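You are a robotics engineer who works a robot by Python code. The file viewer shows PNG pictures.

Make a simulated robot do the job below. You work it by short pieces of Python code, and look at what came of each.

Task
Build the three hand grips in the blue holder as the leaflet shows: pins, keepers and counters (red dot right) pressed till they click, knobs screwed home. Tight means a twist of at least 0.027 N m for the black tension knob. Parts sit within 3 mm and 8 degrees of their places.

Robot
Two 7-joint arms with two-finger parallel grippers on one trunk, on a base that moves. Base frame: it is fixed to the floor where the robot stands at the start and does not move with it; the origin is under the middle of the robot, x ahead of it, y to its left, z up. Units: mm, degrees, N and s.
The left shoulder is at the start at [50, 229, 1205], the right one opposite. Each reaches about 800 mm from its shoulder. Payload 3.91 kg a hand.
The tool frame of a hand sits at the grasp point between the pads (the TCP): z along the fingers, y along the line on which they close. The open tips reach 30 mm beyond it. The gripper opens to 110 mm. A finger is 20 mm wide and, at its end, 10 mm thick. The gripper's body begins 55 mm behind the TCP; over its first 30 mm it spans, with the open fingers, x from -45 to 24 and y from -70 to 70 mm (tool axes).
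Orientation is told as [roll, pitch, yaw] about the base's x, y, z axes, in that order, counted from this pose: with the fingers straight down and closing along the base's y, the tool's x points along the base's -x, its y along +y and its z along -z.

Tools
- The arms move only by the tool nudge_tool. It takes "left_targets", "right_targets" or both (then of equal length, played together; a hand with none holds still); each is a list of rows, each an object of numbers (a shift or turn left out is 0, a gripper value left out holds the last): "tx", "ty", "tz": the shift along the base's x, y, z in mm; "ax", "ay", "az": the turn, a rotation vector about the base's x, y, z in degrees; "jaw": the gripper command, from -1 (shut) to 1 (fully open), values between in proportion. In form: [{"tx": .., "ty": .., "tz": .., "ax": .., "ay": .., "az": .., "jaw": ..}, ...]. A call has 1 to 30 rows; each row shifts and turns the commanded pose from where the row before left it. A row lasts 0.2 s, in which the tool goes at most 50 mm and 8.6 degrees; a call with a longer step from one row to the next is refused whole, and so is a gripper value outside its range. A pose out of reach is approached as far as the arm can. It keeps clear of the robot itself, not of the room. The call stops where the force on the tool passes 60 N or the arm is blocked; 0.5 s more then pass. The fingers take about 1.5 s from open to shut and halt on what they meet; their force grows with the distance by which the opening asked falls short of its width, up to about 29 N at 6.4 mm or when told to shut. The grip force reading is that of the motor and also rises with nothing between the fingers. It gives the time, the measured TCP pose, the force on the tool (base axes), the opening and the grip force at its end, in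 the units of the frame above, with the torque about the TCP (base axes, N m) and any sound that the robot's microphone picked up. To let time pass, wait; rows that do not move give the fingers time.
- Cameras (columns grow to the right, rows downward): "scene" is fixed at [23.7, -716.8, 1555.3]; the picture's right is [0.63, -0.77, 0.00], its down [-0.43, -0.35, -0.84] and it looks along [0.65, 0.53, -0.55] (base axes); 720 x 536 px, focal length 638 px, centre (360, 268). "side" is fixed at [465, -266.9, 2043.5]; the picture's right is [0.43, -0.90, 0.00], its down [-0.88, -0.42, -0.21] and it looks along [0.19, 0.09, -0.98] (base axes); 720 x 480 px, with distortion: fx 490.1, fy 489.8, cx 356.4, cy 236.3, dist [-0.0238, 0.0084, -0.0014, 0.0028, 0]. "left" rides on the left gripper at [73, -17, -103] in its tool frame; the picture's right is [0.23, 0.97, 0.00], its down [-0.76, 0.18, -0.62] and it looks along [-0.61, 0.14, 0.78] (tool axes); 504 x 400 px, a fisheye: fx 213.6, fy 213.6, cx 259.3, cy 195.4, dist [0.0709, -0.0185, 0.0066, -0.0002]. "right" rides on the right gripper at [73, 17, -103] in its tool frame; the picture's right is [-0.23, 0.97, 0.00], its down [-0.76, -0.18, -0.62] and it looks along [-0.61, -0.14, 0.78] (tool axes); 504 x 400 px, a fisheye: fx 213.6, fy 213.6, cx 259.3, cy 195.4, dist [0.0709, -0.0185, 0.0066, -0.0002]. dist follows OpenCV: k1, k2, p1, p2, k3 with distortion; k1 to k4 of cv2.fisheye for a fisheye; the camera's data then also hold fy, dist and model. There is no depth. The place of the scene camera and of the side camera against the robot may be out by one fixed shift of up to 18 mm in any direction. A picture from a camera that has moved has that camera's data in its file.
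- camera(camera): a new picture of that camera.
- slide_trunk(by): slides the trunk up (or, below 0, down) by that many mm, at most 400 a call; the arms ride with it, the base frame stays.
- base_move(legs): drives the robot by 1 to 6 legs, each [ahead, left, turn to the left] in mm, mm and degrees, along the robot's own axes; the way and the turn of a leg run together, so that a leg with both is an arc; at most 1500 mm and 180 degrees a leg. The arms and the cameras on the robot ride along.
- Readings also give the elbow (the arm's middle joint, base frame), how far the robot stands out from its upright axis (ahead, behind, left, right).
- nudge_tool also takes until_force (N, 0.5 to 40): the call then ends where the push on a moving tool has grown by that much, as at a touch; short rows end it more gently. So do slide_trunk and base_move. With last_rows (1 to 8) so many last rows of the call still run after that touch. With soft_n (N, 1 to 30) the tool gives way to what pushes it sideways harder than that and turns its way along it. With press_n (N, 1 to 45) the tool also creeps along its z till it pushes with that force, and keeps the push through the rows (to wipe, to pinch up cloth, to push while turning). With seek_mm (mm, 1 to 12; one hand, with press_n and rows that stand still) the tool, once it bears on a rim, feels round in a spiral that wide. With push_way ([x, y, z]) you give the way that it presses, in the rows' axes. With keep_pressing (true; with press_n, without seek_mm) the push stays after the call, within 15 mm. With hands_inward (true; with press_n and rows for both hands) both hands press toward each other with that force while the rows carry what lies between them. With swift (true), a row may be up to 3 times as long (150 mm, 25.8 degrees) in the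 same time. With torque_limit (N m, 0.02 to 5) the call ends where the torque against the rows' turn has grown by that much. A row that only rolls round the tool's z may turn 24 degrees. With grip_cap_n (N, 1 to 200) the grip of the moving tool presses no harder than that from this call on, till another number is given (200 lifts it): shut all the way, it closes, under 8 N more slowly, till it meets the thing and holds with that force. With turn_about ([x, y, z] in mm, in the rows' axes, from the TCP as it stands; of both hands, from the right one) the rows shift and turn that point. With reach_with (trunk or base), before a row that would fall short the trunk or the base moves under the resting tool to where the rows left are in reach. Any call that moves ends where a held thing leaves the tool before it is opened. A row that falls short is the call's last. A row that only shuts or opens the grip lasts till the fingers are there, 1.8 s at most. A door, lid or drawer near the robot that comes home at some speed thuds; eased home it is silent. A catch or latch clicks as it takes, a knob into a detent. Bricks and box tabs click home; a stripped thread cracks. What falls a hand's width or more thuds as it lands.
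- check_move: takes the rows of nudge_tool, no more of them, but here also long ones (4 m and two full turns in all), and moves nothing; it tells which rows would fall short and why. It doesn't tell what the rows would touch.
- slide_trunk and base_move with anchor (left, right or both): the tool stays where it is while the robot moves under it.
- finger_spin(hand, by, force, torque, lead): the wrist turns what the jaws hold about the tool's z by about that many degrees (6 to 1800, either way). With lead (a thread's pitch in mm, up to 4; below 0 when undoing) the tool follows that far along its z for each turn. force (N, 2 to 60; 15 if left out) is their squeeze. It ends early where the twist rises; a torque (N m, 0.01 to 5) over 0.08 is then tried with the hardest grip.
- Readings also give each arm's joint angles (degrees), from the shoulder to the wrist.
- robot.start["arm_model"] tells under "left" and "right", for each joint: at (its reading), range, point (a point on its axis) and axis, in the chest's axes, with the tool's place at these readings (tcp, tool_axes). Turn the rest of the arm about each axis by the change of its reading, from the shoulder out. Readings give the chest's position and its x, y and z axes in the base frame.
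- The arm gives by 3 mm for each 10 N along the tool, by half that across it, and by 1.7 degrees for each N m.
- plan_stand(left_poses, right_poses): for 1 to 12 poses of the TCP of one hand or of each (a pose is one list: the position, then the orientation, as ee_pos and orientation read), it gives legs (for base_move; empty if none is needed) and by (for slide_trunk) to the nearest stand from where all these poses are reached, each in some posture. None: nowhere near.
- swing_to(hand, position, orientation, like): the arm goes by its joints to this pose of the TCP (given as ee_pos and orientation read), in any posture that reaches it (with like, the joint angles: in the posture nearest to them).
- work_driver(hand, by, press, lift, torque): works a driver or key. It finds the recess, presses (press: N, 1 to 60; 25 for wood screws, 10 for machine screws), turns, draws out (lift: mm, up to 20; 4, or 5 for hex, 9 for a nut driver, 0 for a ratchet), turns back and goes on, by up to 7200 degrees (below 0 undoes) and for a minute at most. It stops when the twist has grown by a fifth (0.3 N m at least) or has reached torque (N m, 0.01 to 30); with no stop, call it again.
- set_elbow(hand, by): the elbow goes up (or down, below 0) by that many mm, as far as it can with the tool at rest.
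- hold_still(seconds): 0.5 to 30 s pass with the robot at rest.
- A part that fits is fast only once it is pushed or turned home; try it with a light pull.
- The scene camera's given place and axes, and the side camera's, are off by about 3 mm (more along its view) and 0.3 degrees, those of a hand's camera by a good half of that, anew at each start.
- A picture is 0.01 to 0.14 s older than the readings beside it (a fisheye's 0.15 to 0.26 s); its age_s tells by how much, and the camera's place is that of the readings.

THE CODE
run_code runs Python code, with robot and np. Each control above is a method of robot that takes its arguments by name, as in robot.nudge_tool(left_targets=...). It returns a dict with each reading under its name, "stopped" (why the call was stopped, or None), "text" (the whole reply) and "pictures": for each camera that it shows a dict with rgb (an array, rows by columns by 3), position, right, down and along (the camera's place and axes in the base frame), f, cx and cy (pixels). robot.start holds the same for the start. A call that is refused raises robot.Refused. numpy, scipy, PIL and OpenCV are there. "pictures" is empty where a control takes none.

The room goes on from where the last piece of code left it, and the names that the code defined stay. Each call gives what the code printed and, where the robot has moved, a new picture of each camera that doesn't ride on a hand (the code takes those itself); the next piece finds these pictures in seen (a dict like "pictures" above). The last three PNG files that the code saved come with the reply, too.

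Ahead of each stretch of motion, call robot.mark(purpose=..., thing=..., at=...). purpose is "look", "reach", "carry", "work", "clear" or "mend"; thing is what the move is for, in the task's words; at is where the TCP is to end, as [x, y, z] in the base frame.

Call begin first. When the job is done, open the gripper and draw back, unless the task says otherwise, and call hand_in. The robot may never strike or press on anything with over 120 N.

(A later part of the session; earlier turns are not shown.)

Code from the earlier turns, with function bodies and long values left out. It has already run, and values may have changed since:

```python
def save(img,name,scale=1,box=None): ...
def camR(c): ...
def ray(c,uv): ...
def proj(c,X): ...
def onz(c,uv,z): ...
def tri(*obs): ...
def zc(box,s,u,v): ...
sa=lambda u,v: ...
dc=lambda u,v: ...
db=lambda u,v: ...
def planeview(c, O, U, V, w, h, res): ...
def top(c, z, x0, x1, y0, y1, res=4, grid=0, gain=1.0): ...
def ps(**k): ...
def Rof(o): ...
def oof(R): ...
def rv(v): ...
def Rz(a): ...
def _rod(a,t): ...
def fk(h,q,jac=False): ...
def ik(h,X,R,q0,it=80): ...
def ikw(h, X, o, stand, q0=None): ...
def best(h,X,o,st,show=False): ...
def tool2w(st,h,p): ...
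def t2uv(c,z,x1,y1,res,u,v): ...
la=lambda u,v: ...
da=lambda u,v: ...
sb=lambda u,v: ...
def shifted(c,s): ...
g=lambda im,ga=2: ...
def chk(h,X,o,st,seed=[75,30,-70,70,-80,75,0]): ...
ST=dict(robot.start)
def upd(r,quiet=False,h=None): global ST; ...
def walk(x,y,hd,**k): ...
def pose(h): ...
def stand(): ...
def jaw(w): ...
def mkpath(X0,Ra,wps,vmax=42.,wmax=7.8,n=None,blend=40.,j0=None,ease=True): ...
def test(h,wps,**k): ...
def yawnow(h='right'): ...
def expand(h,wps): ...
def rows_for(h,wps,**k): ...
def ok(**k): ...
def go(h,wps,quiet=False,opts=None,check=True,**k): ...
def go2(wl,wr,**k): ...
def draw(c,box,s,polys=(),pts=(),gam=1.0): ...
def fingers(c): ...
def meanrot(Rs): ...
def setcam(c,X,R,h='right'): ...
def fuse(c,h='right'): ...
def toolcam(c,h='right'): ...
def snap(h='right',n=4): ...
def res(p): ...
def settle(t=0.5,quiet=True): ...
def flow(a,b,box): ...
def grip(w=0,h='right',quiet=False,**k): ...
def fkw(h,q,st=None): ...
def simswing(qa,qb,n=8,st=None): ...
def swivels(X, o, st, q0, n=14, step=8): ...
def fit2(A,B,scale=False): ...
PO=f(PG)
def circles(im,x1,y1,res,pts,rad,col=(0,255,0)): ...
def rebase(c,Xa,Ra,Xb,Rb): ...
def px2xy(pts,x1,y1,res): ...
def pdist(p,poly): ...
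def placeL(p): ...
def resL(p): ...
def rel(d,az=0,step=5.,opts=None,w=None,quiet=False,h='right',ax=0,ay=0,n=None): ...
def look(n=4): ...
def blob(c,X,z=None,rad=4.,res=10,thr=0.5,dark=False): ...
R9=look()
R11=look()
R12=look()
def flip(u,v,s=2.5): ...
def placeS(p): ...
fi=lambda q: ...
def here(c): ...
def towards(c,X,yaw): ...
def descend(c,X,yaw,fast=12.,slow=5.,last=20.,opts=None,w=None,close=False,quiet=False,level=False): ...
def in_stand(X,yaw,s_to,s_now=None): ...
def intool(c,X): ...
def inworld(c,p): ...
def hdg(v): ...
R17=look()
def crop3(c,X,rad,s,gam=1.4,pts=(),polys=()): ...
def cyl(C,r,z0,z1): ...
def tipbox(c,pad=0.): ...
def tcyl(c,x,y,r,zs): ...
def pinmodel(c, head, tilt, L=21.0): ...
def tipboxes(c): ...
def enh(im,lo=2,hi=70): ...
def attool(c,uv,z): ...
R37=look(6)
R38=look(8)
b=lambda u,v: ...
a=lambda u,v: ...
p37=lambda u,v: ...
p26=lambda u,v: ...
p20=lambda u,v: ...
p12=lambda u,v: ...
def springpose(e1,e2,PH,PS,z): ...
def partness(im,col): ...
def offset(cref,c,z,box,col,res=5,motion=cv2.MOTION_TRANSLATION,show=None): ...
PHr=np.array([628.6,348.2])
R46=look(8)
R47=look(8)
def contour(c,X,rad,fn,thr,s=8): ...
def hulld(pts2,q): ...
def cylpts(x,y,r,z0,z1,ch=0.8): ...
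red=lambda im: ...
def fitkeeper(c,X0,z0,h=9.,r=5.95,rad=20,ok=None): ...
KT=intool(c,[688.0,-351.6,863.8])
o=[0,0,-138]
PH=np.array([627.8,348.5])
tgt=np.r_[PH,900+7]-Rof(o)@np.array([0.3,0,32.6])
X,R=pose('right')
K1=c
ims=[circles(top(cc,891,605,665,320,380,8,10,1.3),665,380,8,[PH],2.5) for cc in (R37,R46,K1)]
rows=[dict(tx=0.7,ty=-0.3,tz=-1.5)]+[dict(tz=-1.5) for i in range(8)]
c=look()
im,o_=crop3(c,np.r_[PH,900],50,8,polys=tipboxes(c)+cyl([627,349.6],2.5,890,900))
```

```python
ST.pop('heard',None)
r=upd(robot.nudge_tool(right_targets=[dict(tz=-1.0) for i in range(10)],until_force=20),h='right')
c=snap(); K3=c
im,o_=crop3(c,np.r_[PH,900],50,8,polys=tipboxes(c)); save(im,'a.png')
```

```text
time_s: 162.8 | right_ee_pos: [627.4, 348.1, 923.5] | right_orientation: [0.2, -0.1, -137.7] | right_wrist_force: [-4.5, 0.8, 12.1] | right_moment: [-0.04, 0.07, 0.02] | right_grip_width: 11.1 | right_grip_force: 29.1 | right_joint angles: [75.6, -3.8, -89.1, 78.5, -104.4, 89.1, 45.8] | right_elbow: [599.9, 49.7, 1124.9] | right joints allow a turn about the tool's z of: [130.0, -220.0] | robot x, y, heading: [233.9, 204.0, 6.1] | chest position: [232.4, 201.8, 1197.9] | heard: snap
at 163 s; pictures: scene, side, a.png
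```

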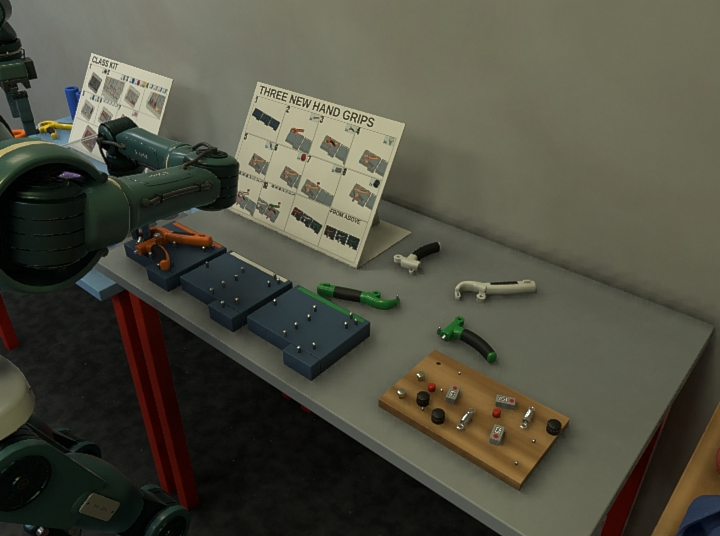

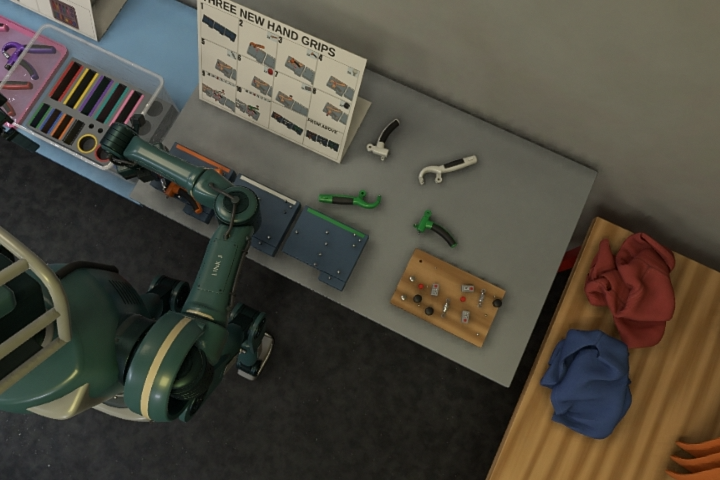

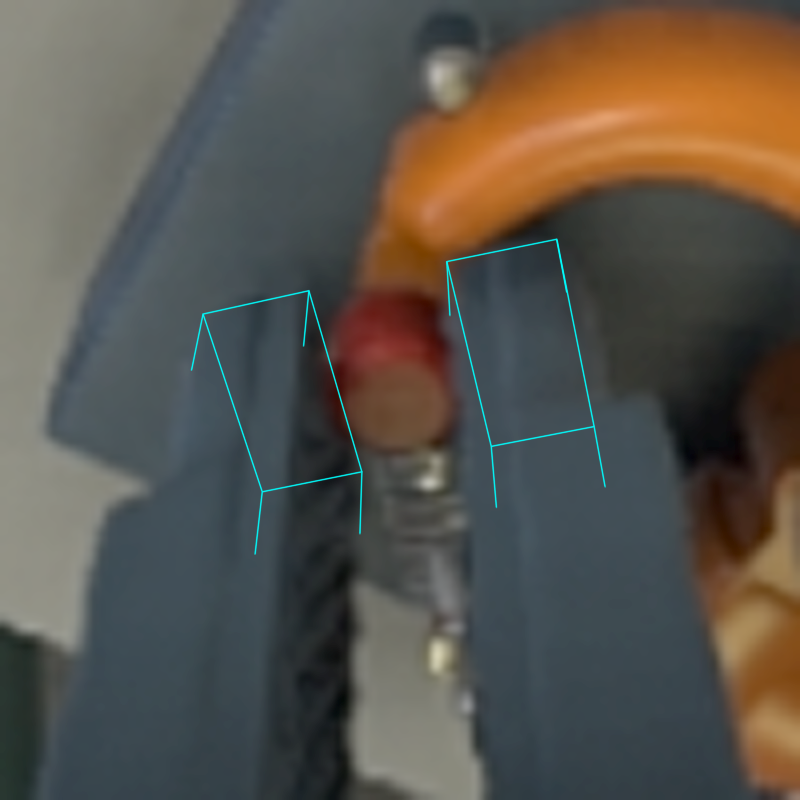

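```python
names=[k for k,v in globals().items() if isinstance(v,dict) and 'rgb' in v and 'X' in v]
L=np.array([692,226,904.])
for n_ in names:
    cc=globals()[n_]
    u=proj(cc,L); d=np.linalg.norm(cc['position']-L)
    if 20<u[0]<484 and 20<u[1]<250 and d<300: print(n_,np.round(cc['X']),np.round(oof(cc['R'])),np.round(u),round(d),np.round(cc['position']))
```

```text
c [627. 348. 923.] [   0.   -0. -138.] [429. 176.] 200 [ 692.  385. 1026.]
R8 [677. 264. 956.] [  0.   0. -67.] [269. 187.] 192 [ 664.  337. 1059.]
R9 [677. 267. 930.] [  0.  -0. -68.] [271. 210.] 174 [ 665.  341. 1033.]
R10 [677. 266. 927.] [  0.  -0. -68.] [270. 211.] 170 [ 666.  339. 1029.]
R11 [676. 268. 917.] [  0.   0. -68.] [272. 222.] 165 [ 665.  341. 1020.]
R12 [ 685.  224. 1000.] [  -0.    0. -100.] [265. 124.] 210 [ 713.  292. 1103.]
R16 [613. 258. 984.] [  -0.    0. -106.] [351. 127.] 211 [ 649.  322. 1087.]
R17 [610. 258. 931.] [   0.    0. -105.] [379. 153.] 169 [ 645.  323. 1034.]
R18 [607. 258. 923.] [   0.    0. -105.] [388. 158.] 163 [ 642.  323. 1025.]
R19 [609. 259. 916.] [  -0.    0. -105.] [390. 165.] 158 [ 644.  324. 1018.]
R20 [609. 259. 951.] [  -0.    0. -105.] [370. 143.] 185 [ 643.  325. 1053.]
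R25 [640. 303. 950.] [  0.   0. -92.] [332. 209.] 213 [ 658.  375. 1053.]
R26 [638. 304. 965.] [  0.  -0. -92.] [330. 199.] 225 [ 656.  376. 1068.]
R30 [638. 303. 961.] [ -0.  -0. -91.] [331. 202.] 221 [ 655.  375. 1063.]
R31 [638. 307. 953.] [ -0.  -0. -91.] [333. 210.] 218 [ 655.  379. 1055.]
R32 [636. 307. 951.] [ -0.  -0. -91.] [334. 211.] 217 [ 654.  379. 1053.]
R33 [638. 308. 942.] [ -0.  -0. -91.] [335. 218.] 212 [ 655.  380. 1044.]
R34 [639. 305. 932.] [  0.  -0. -91.] [337. 224.] 203 [ 656.  378. 1034.]
R35 [639. 307. 944.] [  0.  -0. -91.] [333. 216.] 212 [ 656.  379. 1046.]
R36 [638. 307. 940.] [  0.  -0. -91.] [335. 220.] 210 [ 655.  380. 1042.]
R37 [639. 306. 960.] [  0.  -0. -91.] [329. 205.] 222 [ 656.  378. 1061.]
R41 [613. 338. 948.] [  -0.    0. -137.] [419. 146.] 209 [ 677.  375. 1050.]
R42 [618. 338. 932.] [   0.    0. -137.] [424. 158.] 198 [ 682.  375. 1035.]
R43 [617. 339. 928.] [   0.    0. -137.] [430. 160.] 196 [ 681.  376. 1030.]
R44 [616. 339. 924.] [   0.   -0. -137.] [432. 161.] 194 [ 680.  376. 1027.]
R45 [616. 339. 917.] [   0.    0. -138.] [438. 165.] 189 [ 681.  375. 1019.]
R46 [616. 338. 950.] [   0.    0. -138.] [415. 145.] 210 [ 681.  374. 1052.]
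K1 [626. 350. 938.] [   0.   -0. -138.] [421. 166.] 210 [ 691.  386. 1040.]
cr [616. 338. 950.] [   0.    0. -138.] [415. 145.] 210 [ 681.  374. 1052.]
K2 [627. 347. 926.] [   0.   -0. -138.] [427. 173.] 201 [ 692.  384. 1028.]
K3 [627. 348. 923.] [   0.   -0. -138.] [429. 176.] 200 [ 692.  385. 1026.]
at 163 s; pictures: none, as the robot has not moved
```

```python
cs=[R9,R11,R12,R17,R37,K3]
ims=[]
for cc in cs:
    im,o_=crop3(cc,L,24,10,gam=1.2); ims.append(im); print(o_)
save(np.vstack([np.hstack(ims[:3]),np.hstack(ims[3:])]),'a.png')
ims=[top(cc,905,672,712,206,246,12,5,1.2) for cc in cs]
save(np.vstack([np.hstack(ims[:3]),np.hstack(ims[3:])]),'b.png')
```

```text
(247, 186)
(248, 198)
(241, 100)
(355, 129)
(305, 181)
(405, 152)
at 163 s; pictures: a.png, b.png
```

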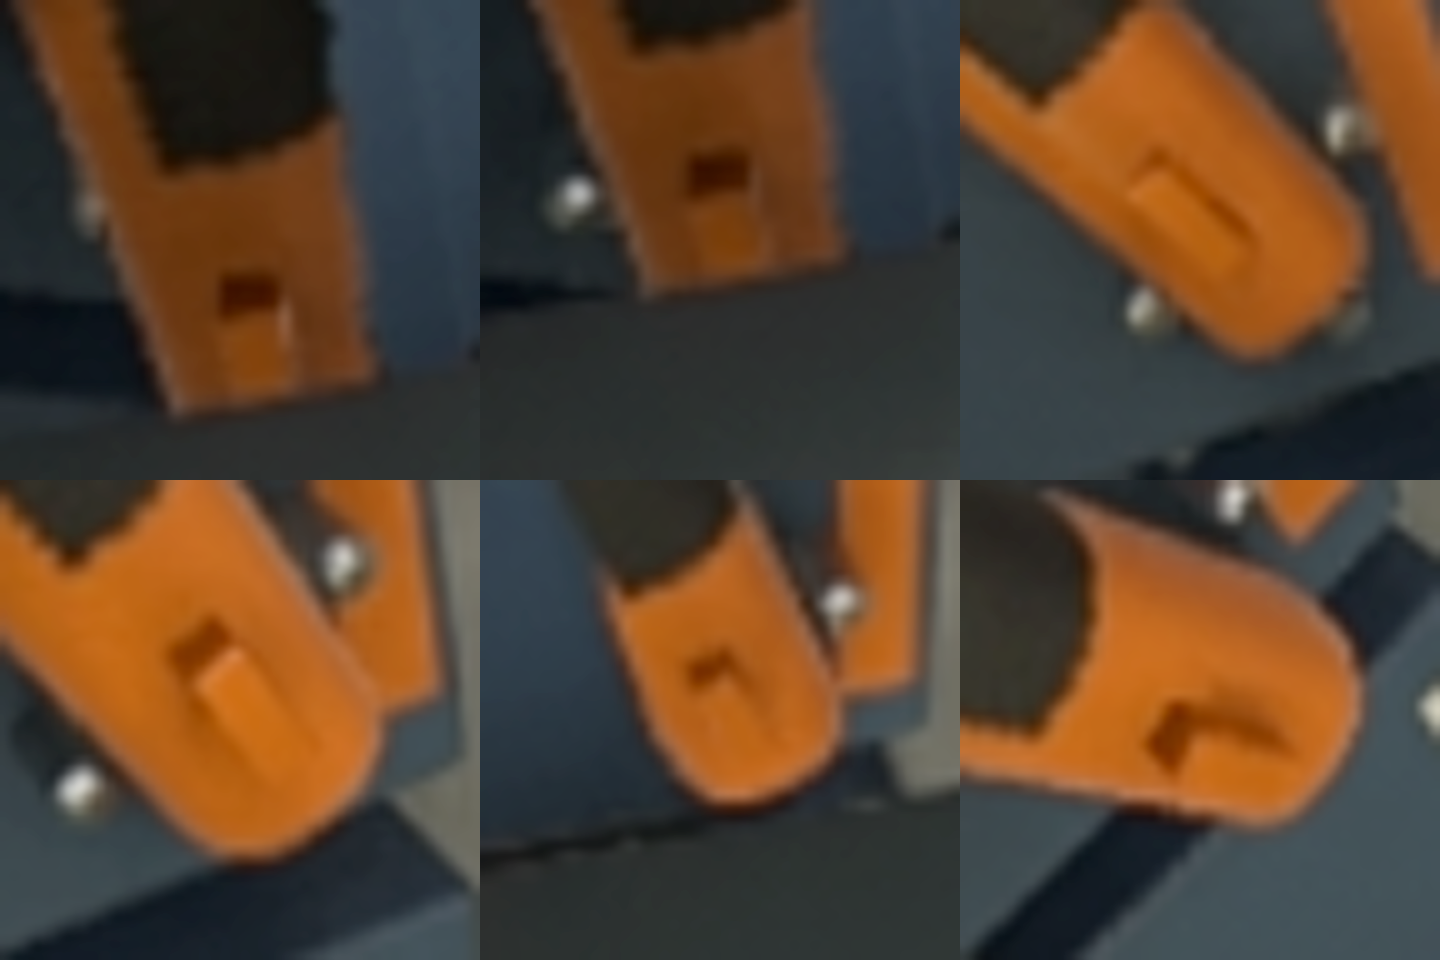

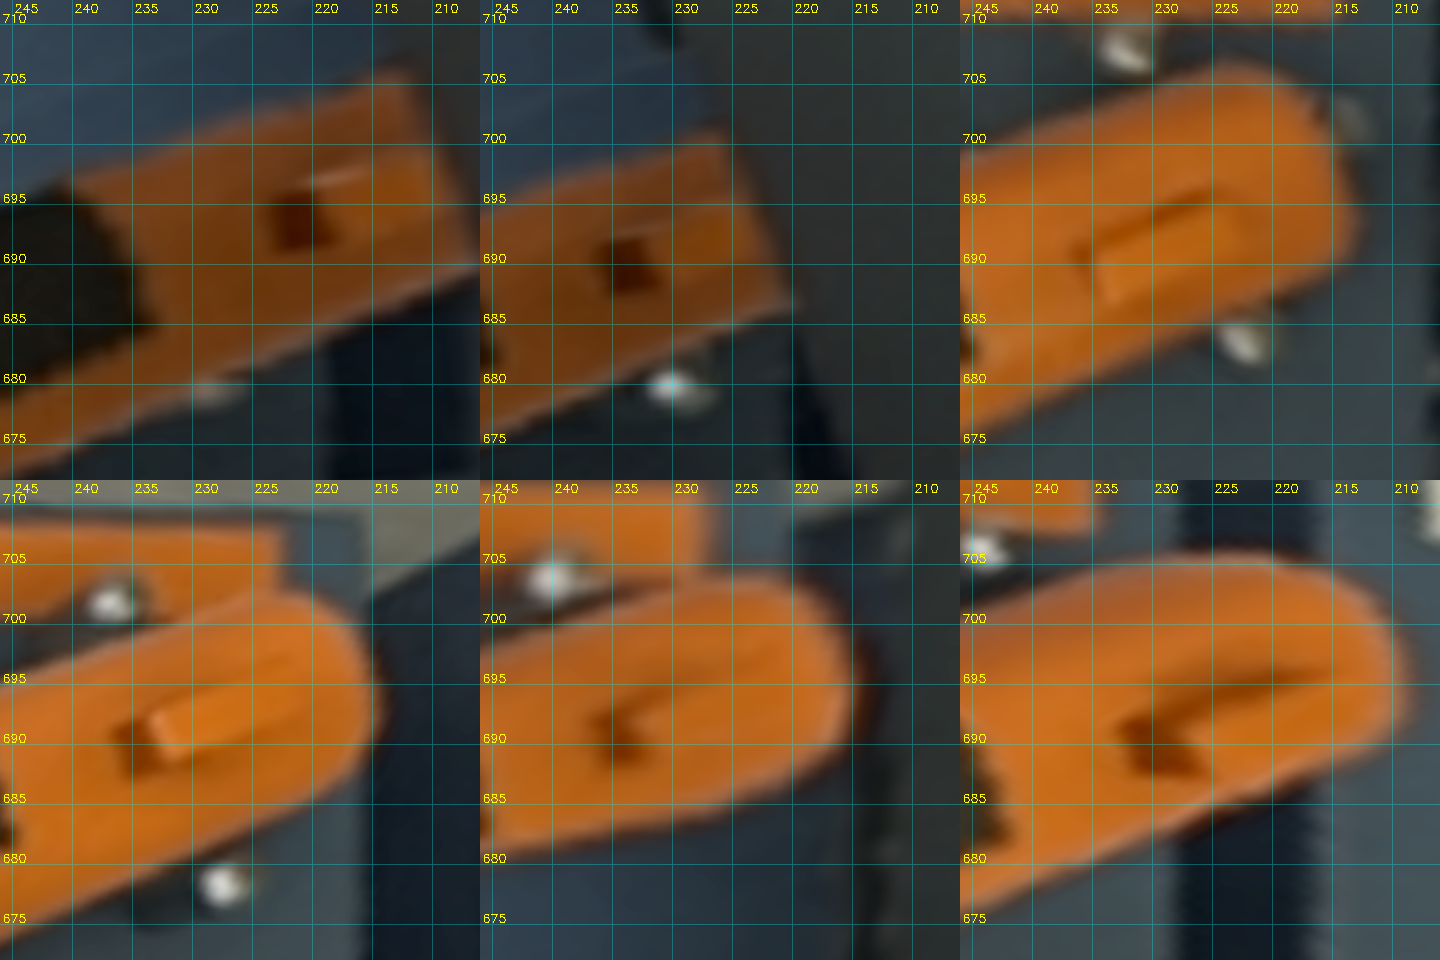

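```python
names=[k for k,v in globals().items() if isinstance(v,dict) and 'rgb' in v and 'X' in v and v['X'][1]<-200]
for n_ in names:
    cc=globals()[n_]; print(n_,np.round(cc['X']),np.round(oof(cc['R'])),np.round(cc['position']))
ims=[top(cc,876,585,745,-545,-300,3,20,1.2) for cc in (R38,R47)]
save(np.hstack(ims),'a.png')
```

```text
R0p [ 304. -285. 1114.] [-0.  0. -0.] [ 231. -269. 1216.]
R3 [ 840. -513.  958.] [  -0.    0. -168.] [ 914. -515. 1061.]
R4 [ 841. -513.  958.] [  -0.    0. -168.] [ 915. -515. 1061.]
R5 [ 829. -513.  885.] [   0.   -0. -168.] [ 903. -513.  987.]
R6 [ 819. -523.  885.] [  -0.   -0. -169.] [ 894. -526.  986.]
R7 [ 817. -524.  885.] [  -0.    0. -169.] [ 891. -527.  987.]
R13 [1014. -482.  953.] [ 0.  0. 76.] [ 982. -549. 1055.]
R14 [1009. -478.  884.] [ 0. -0. 75.] [ 975. -545.  985.]
R15 [1009. -478.  884.] [ 0. -0. 75.] [ 975. -544.  986.]
R21 [ 716. -324.  939.] [ -0.   1. -90.] [ 733. -253. 1043.]
R22 [ 716. -327.  904.] [ -0.   1. -90.] [ 733. -256. 1007.]
R23 [ 716. -326.  902.] [ -0.   1. -90.] [ 732. -255. 1005.]
R24 [ 717. -327.  946.] [ -0.   1. -90.] [ 734. -256. 1050.]
R38 [ 707. -386.  934.] [ -0.  -0. -90.] [ 724. -313. 1036.]
R39 [ 709. -393.  896.] [ -0.  -0. -87.] [ 723. -320.  998.]
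R40 [ 709. -393.  896.] [ -0.  -0. -87.] [ 723. -320.  998.]
R47 [ 685. -351.  935.] [  -0.   -0. -138.] [ 750. -314. 1037.]
R48 [ 687. -353.  896.] [  -0.   -0. -138.] [ 752. -317.  998.]
at 163 s; pictures: a.png
```

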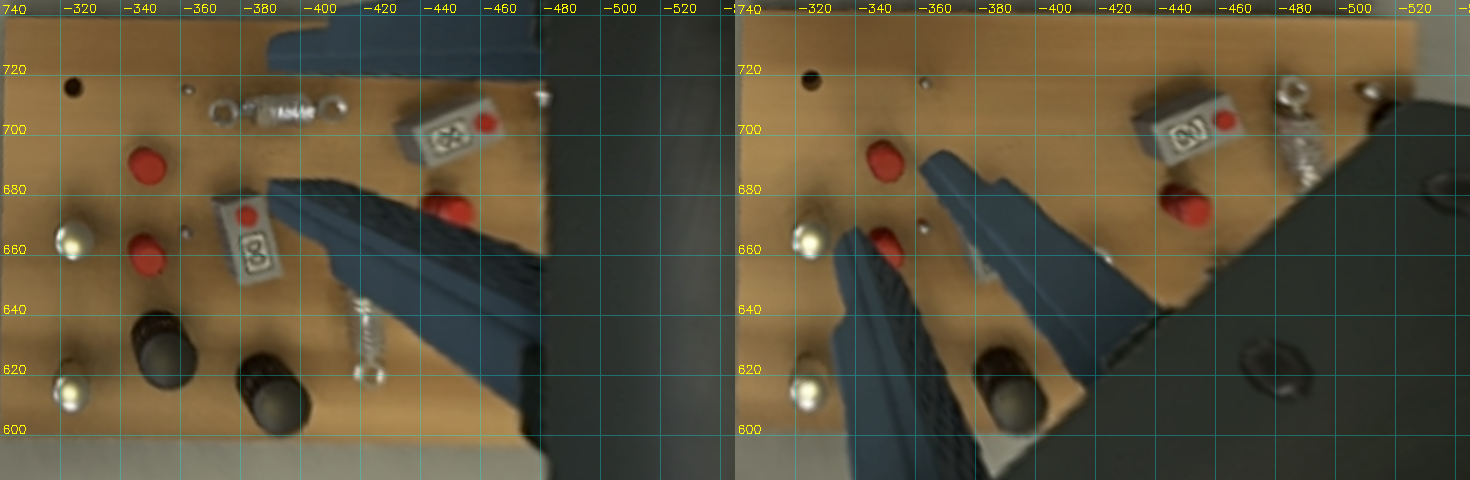

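```python
X,R=pose('right')
robot.mark(purpose='clear',thing='keeper',at=[float(X[0]),float(X[1]),965.])
r=upd(robot.nudge_tool(right_targets=[{'tz':1.5,'jaw':jaw(16)},{'jaw':jaw(16)},{'tz':4.}]),h='right')
X,R=pose('right')
CT=np.array([665,-384.5,935.])
robot.mark(purpose='reach',thing='counter',at=[665,-384.5,899.5])
r=go('right',[([X[0],X[1],975],[0,0,-138],16),([660,-250,980],[0,0,-162],24),(CT+[0,0,25],[0,0,-167],24),(CT,[0,0,-167],24)])
c=look(); C1=c
im,o_=crop3(c,[665,-384.5,874],50,8,polys=tipboxes(c)); save(im,'a.png')
save(top(c,876,635,695,-415,-355,12,5,1.2),'b.png')
```

```text
time_s: 163.9 | right_ee_pos: [628.9, 346.9, 921.6] | right_orientation: [0.1, -0.1, -137.9] | right_wrist_force: [0.4, -2.1, -0.8] | right_moment: [0.0, -0.04, -0.03] | right_grip_width: 16.3 | right_grip_force: 1.1 | right_joint angles: [75.7, -3.8, -89.1, 78.4, -104.4, 89.1, 45.8] | right_elbow: [600.0, 49.6, 1123.8] | right joints allow a turn about the tool's z of: [130.0, -220.0] | robot x, y, heading: [233.9, 204.0, 6.1] | chest position: [233.5, 201.9, 1199.6]
time_s: 168.4 | right_ee_pos: [665.9, -386.2, 935.5] | right_orientation: [-0.1, 0.1, -166.9] | right_wrist_force: [0.3, -0.7, 0.3] | right_moment: [0.02, 0.01, 0.01] | right_grip_width: 24.5 | right_grip_force: 0.2 | right_joint angles: [65.4, 85.4, -78.1, 71.5, -87.7, 77.4, -21.7] | right_elbow: [377.8, -321.3, 1190.3] | right joints allow a turn about the tool's z of: [190.0, -150.0] | robot x, y, heading: [233.9, 204.0, 6.1] | chest position: [233.1, 201.8, 1203.7]
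hand [ 665.19 -385.85  936.1 ] [   0.05    0.07 -166.94] F [-0.03, -0.16, -0.1]
at 169 s; pictures: scene, side, a.png, b.png
```

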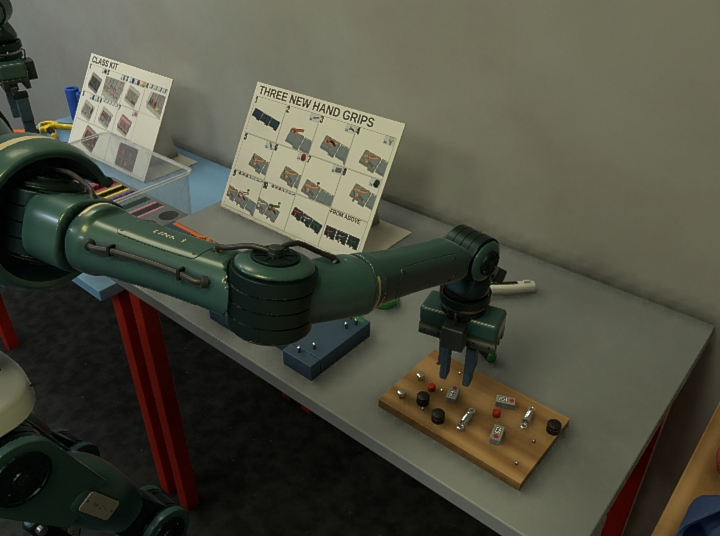

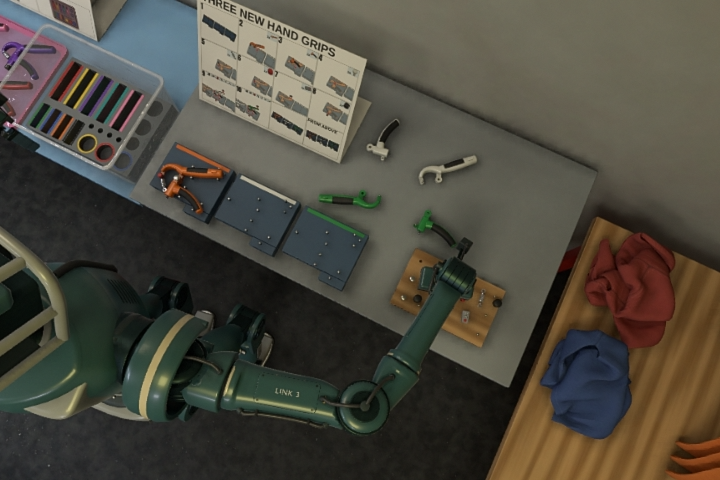

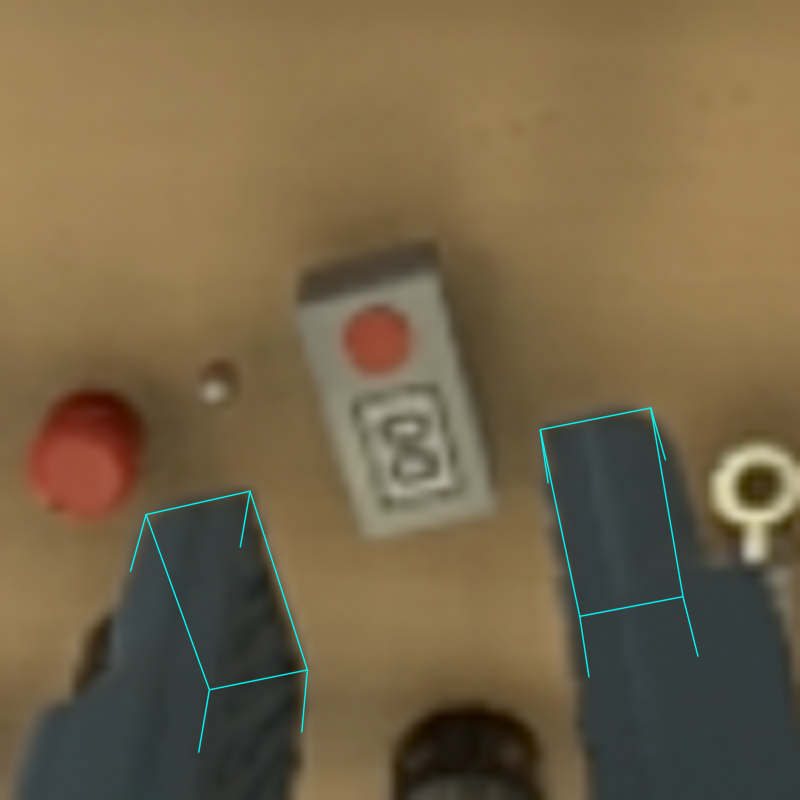

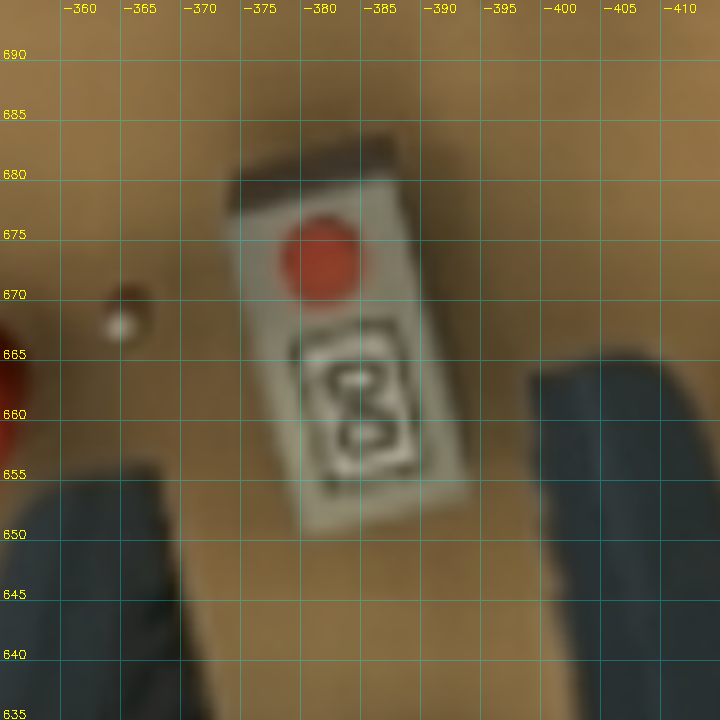

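```python
r=descend(C1,[664.7,-384.1,899.2],-166.1,fast=7,slow=3,last=12,w=22,opts=dict(until_force=4))
c=look(); C2=c
im,o_=crop3(c,[665,-384.5,874],50,8,polys=tipboxes(c)); save(im,'a.png')
save(top(c,874.5,635,695,-415,-355,12,5,1.2),'b.png')
```

```text
time_s: 171.5 | right_ee_pos: [663.4, -383.4, 900.4] | right_orientation: [0.1, 0.3, -165.9] | right_wrist_force: [-0.4, -0.3, 0.9] | right_moment: [0.01, 0.01, 0.01] | right_grip_width: 22.2 | right_grip_force: 0.3 | right_joint angles: [61.6, 83.8, -79.8, 70.3, -86.6, 71.8, -22.7] | right_elbow: [383.2, -320.0, 1182.3] | right joints allow a turn about the tool's z of: [190.0, -150.0] | robot x, y, heading: [233.9, 204.0, 6.1] | chest position: [233.0, 201.9, 1203.6] | stopped in row 8 (right hand): the force on the tool changed by as much as was asked; the commanded pose now lies on the row's line, as far along as the tool got
STOPPED stopped in row 8 (right hand): the force on the tool changed by as much as was asked; the commanded pose now lies on the row's line, as far along as the tool got
hand [ 663.68 -382.64  900.94] [   0.04    0.17 -165.83] F [0.01, -0.13, 0.58]
at 172 s; pictures: scene, side, a.png, b.png
```

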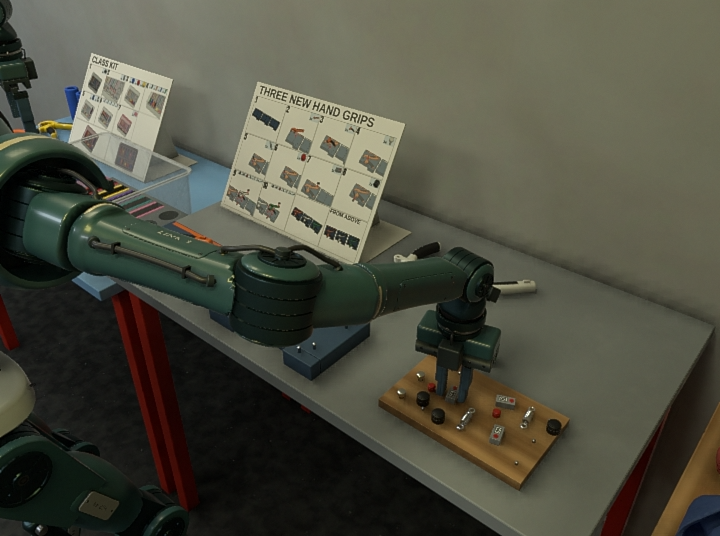

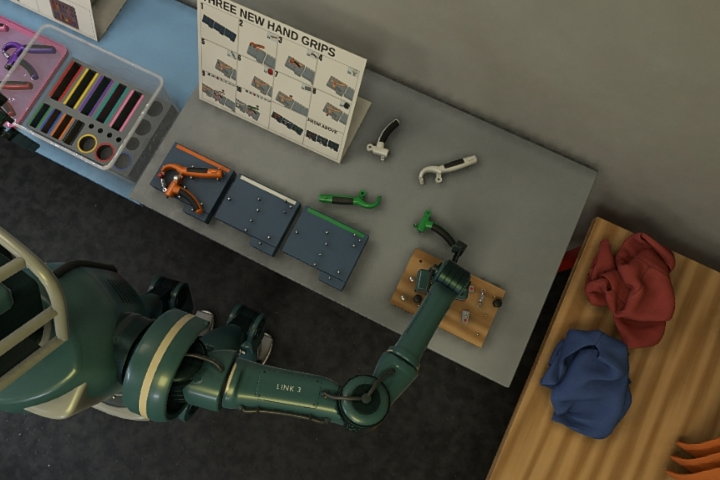

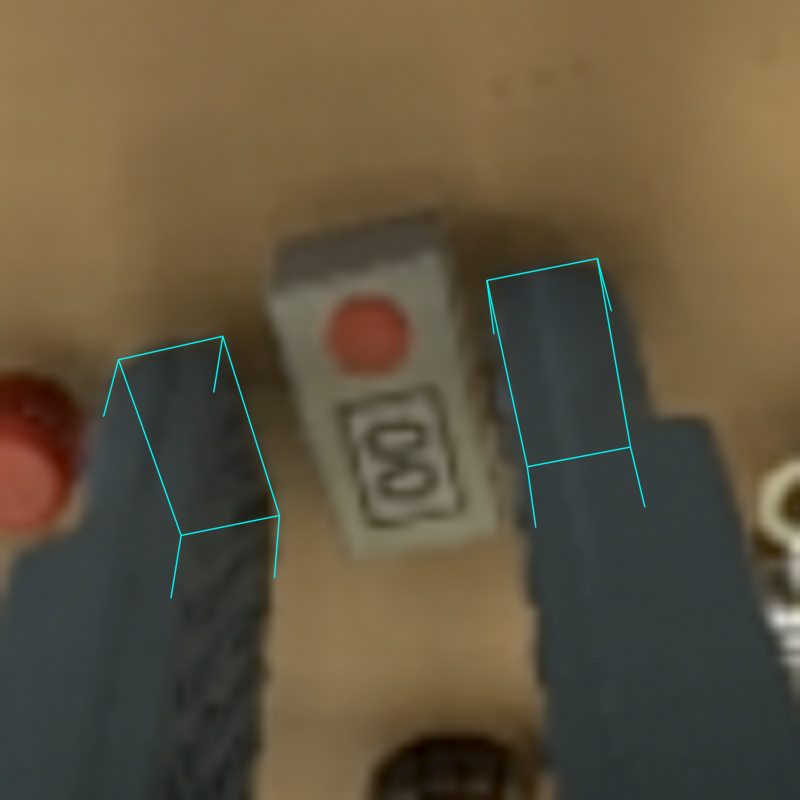

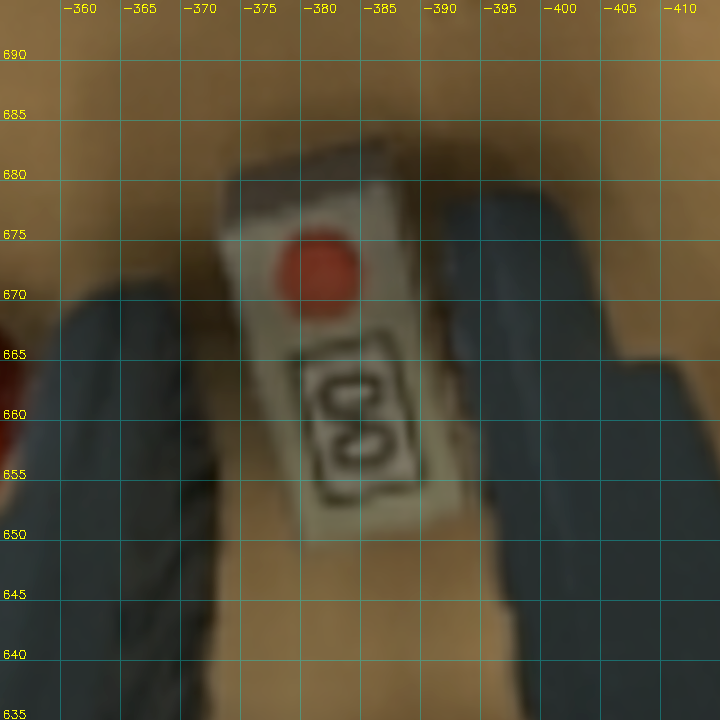

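```python
r=upd(robot.nudge_tool(right_targets=[{'tx':0.5,'ty':-0.8,'tz':0.4},{'jaw':-1.}]),h='right')
c=snap(); C3=c
im,o_=crop3(c,[665,-384.5,874],50,8,polys=tipboxes(c)); save(im,'a.png')
save(top(c,874.5,635,695,-415,-355,12,5,1.2),'b.png'); print(c['X'],oof(c['R']))
```

```text
time_s: 172.6 | right_ee_pos: [663.3, -383.4, 900.4] | right_orientation: [0.1, 0.2, -165.9] | right_wrist_force: [-0.4, 0.5, -0.5] | right_moment: [0.0, -0.03, -0.03] | right_grip_width: 14.6 | right_grip_force: 28.7 | right_joint angles: [61.6, 83.8, -79.8, 70.3, -86.6, 71.8, -22.6] | right_elbow: [383.2, -320.0, 1182.3] | right joints allow a turn about the tool's z of: [190.0, -150.0] | robot x, y, heading: [233.9, 204.0, 6.1] | chest position: [233.1, 201.8, 1203.7]
[ 663.63 -382.69  900.94] [   0.04    0.17 -165.83]
at 173 s; pictures: scene, side, a.png, b.png
```

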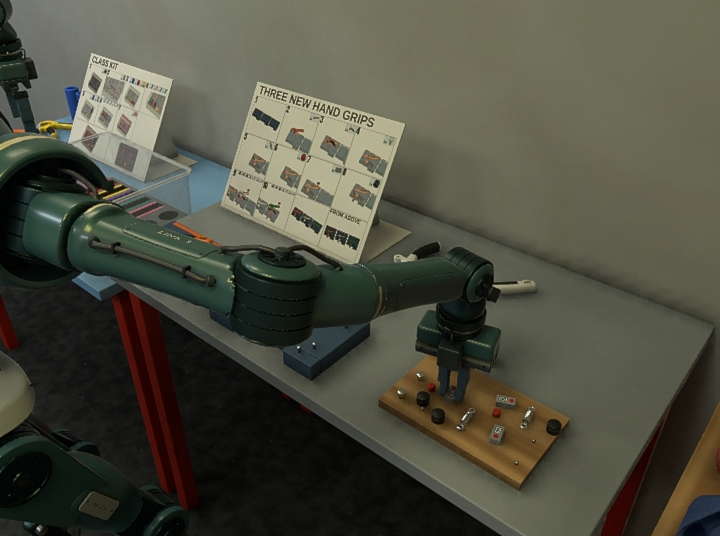

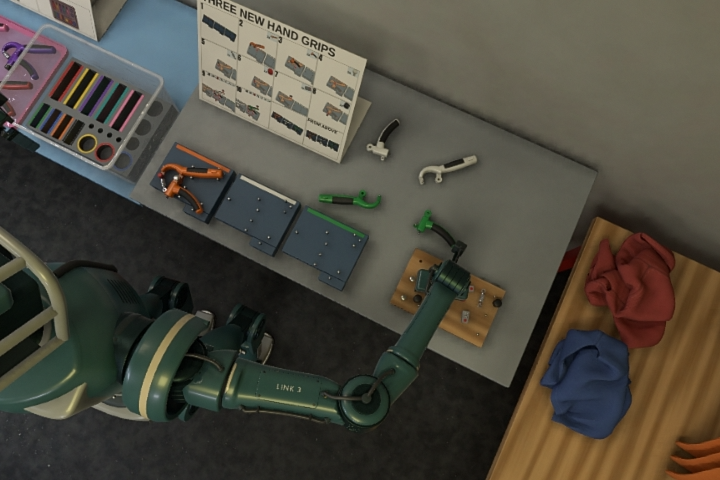

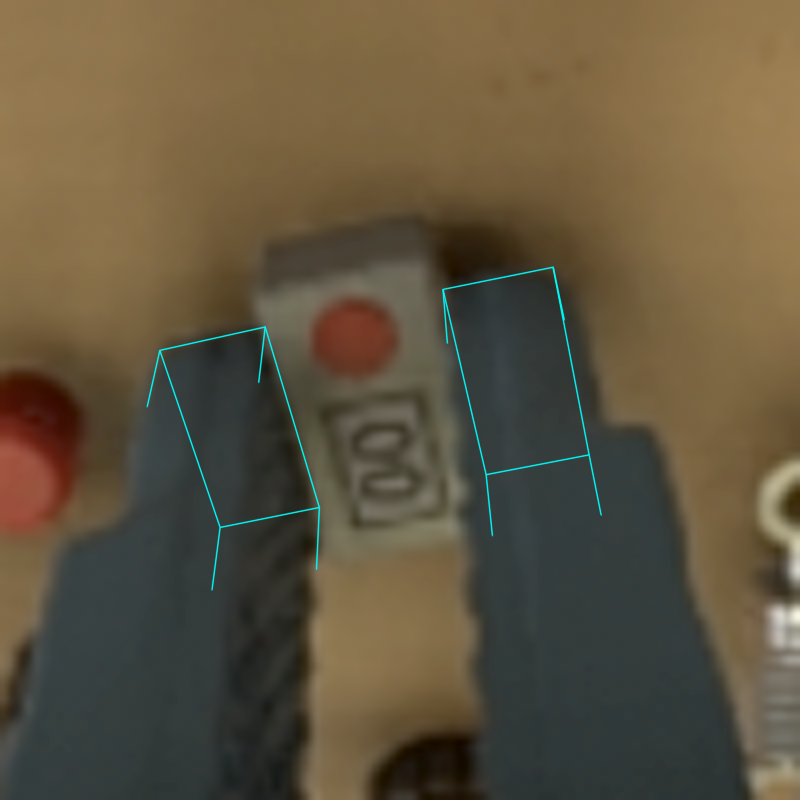

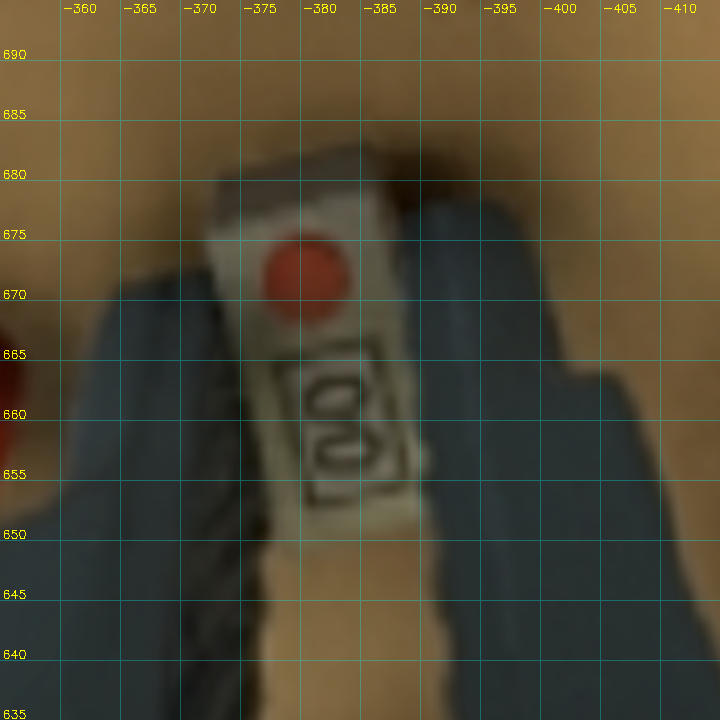

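```python
CTt=intool(C3,[663.8,-382.1,863.8]); print(CTt)
LUG=np.array([691.7,229.3,908.])
o=[0,0,-248.8]
tgt=LUG+[0,0,21]-Rof(o)@CTt; print(tgt)
X,R=pose('right')
robot.mark(purpose='carry',thing='counter',at=[float(v) for v in tgt-[0,0,26]])
wps=[(X+[0,0,50],[0,0,-166]),([670,-270,985],[0,0,-176]),([688,170,990],[0,0,-245]),(tgt,o)]
r=go('right',wps)
c=look(); C4=c
def boxp(C,hd,l,w,z0,z1):
    R=Rz(hd); p=np.array([[l/2,w/2,0],[l/2,-w/2,0],[-l/2,-w/2,0],[-l/2,w/2,0],[l/2,w/2,0]])@R.T+[C[0],C[1],0]
    return [p+[0,0,z0],p+[0,0,z1]]
im,o_=crop3(c,LUG,40,10,gam=1.2,polys=boxp(LUG,111.2,12,5,903,908)); save(im,'a.png'); save(c['rgb'],'b.png',2)
```

```text
[ 0.2  -0.55 37.14]
[691.12 229.28 966.14]
time_s: 176.7 | right_ee_pos: [694.2, 230.4, 966.8] | right_orientation: [-0.3, -0.3, 111.1] | right_wrist_force: [1.1, 0.5, 0.0] | right_moment: [0.01, -0.01, 0.0] | right_grip_width: 14.6 | right_grip_force: 28.6 | right_joint angles: [74.9, 15.6, -78.7, 88.7, -105.0, 96.3, 145.4] | right_elbow: [606.9, -53.0, 1125.4] | right joints allow a turn about the tool's z of: [30.0, -310.0] | robot x, y, heading: [233.9, 204.0, 6.1] | chest position: [232.1, 201.9, 1202.3]
hand [693.34 231.25 966.36] [ -0.34  -0.16 111.23] F [-0.01, 0.17, 0.01]
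at 177 s; pictures: scene, side, a.png, b.png
```

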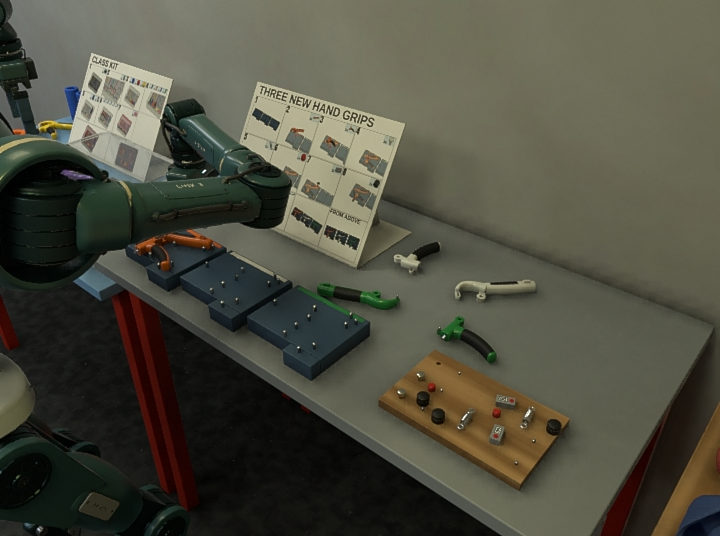

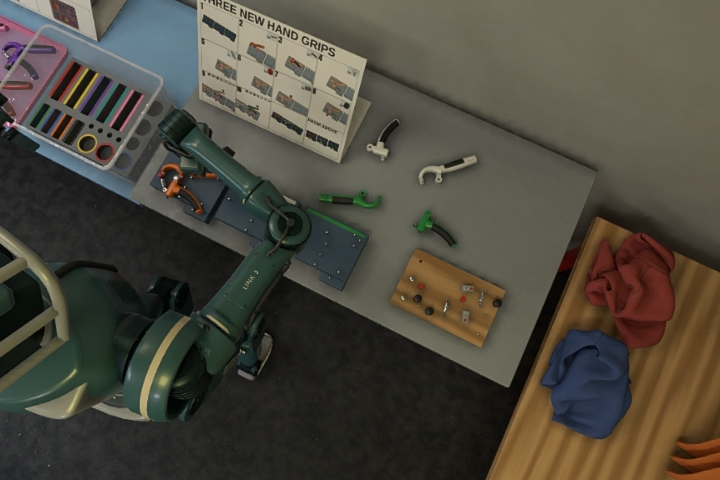

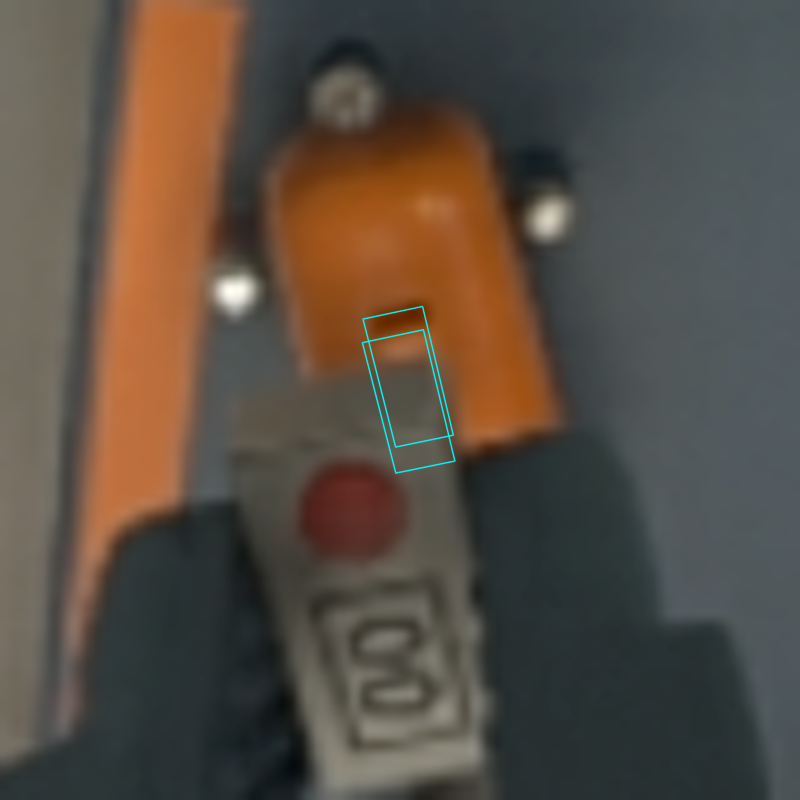

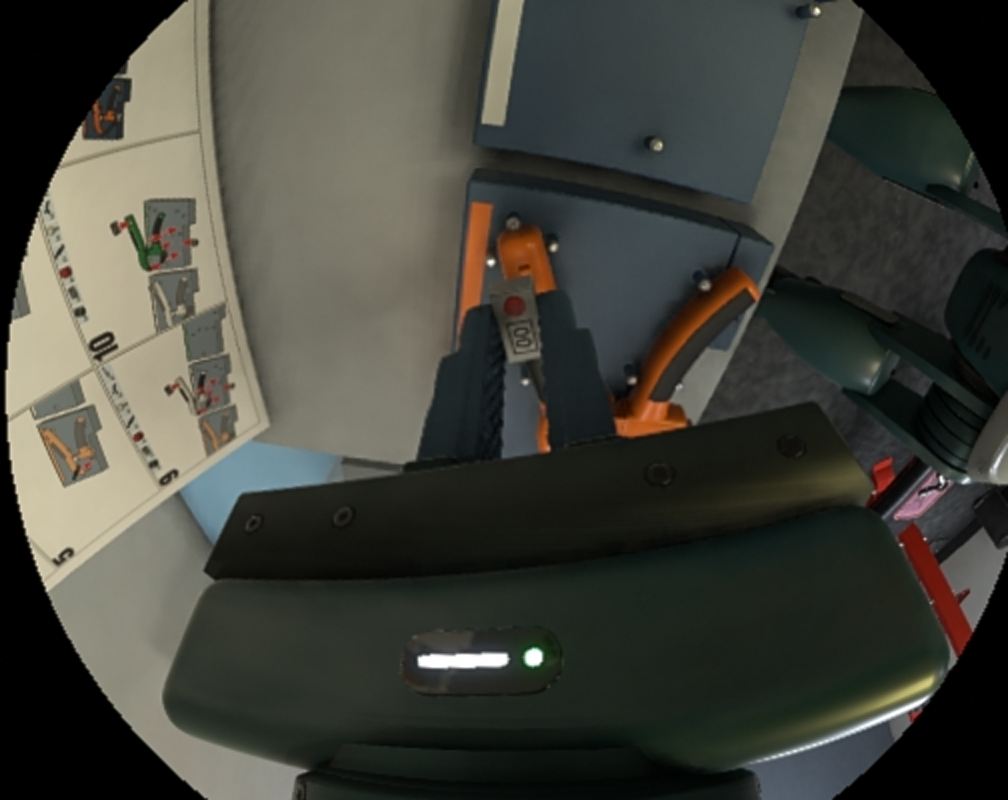

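```python
LUG=np.array([691.1,229.1,908.])
tgt=LUG+[0,0,2.5]-C4['R']@CTt; print(tgt, tgt-C4['X'])
r=descend(C4,tgt,111.2,fast=6,slow=3,last=6)
c=look(); C5=c
d,cc_=offset(C4,C5,897,(680,712,196,221),'orange',show='b.png'); print(d,cc_)
print('counter',inworld(C5,CTt),'lug',LUG[:2]+d)
im,o_=crop3(c,LUG,40,10,gam=1.2,polys=boxp(LUG,111.2,12,5,903,908),pts=[np.r_[PO[i],891] for i in (3,4,5)]); save(im,'a.png')
im,o_=crop3(C4,LUG,40,10,gam=1.2,polys=boxp(LUG,111.2,12,5,903,908),pts=[np.r_[PO[i],891] for i in (3,4,5)]); save(im,'c.png')
```

```text
[690.35 228.9  947.64] [ -2.98  -2.34 -18.72]
time_s: 178.5 | right_ee_pos: [689.9, 227.4, 949.7] | right_orientation: [0.1, -0.2, 111.3] | right_wrist_force: [-1.0, -0.1, -0.4] | right_moment: [-0.02, -0.02, 0.01] | right_grip_width: 14.6 | right_grip_force: 28.7 | right_joint angles: [73.2, 16.1, -79.8, 89.2, -106.1, 95.0, 145.5] | right_elbow: [602.8, -58.9, 1118.2] | right joints allow a turn about the tool's z of: [30.0, -320.0] | robot x, y, heading: [233.9, 204.0, 6.1] | chest position: [232.2, 202.0, 1202.3]
hand [689.39 228.07 948.87] [  0.12  -0.13 111.26] F [0.01, -0.47, 0.29]
[ 0.18 -1.  ] 0.994
counter [689.87 228.14 911.73] lug [691.28 228.1 ]
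at 179 s; pictures: scene, side, b.png, a.png, c.png
```

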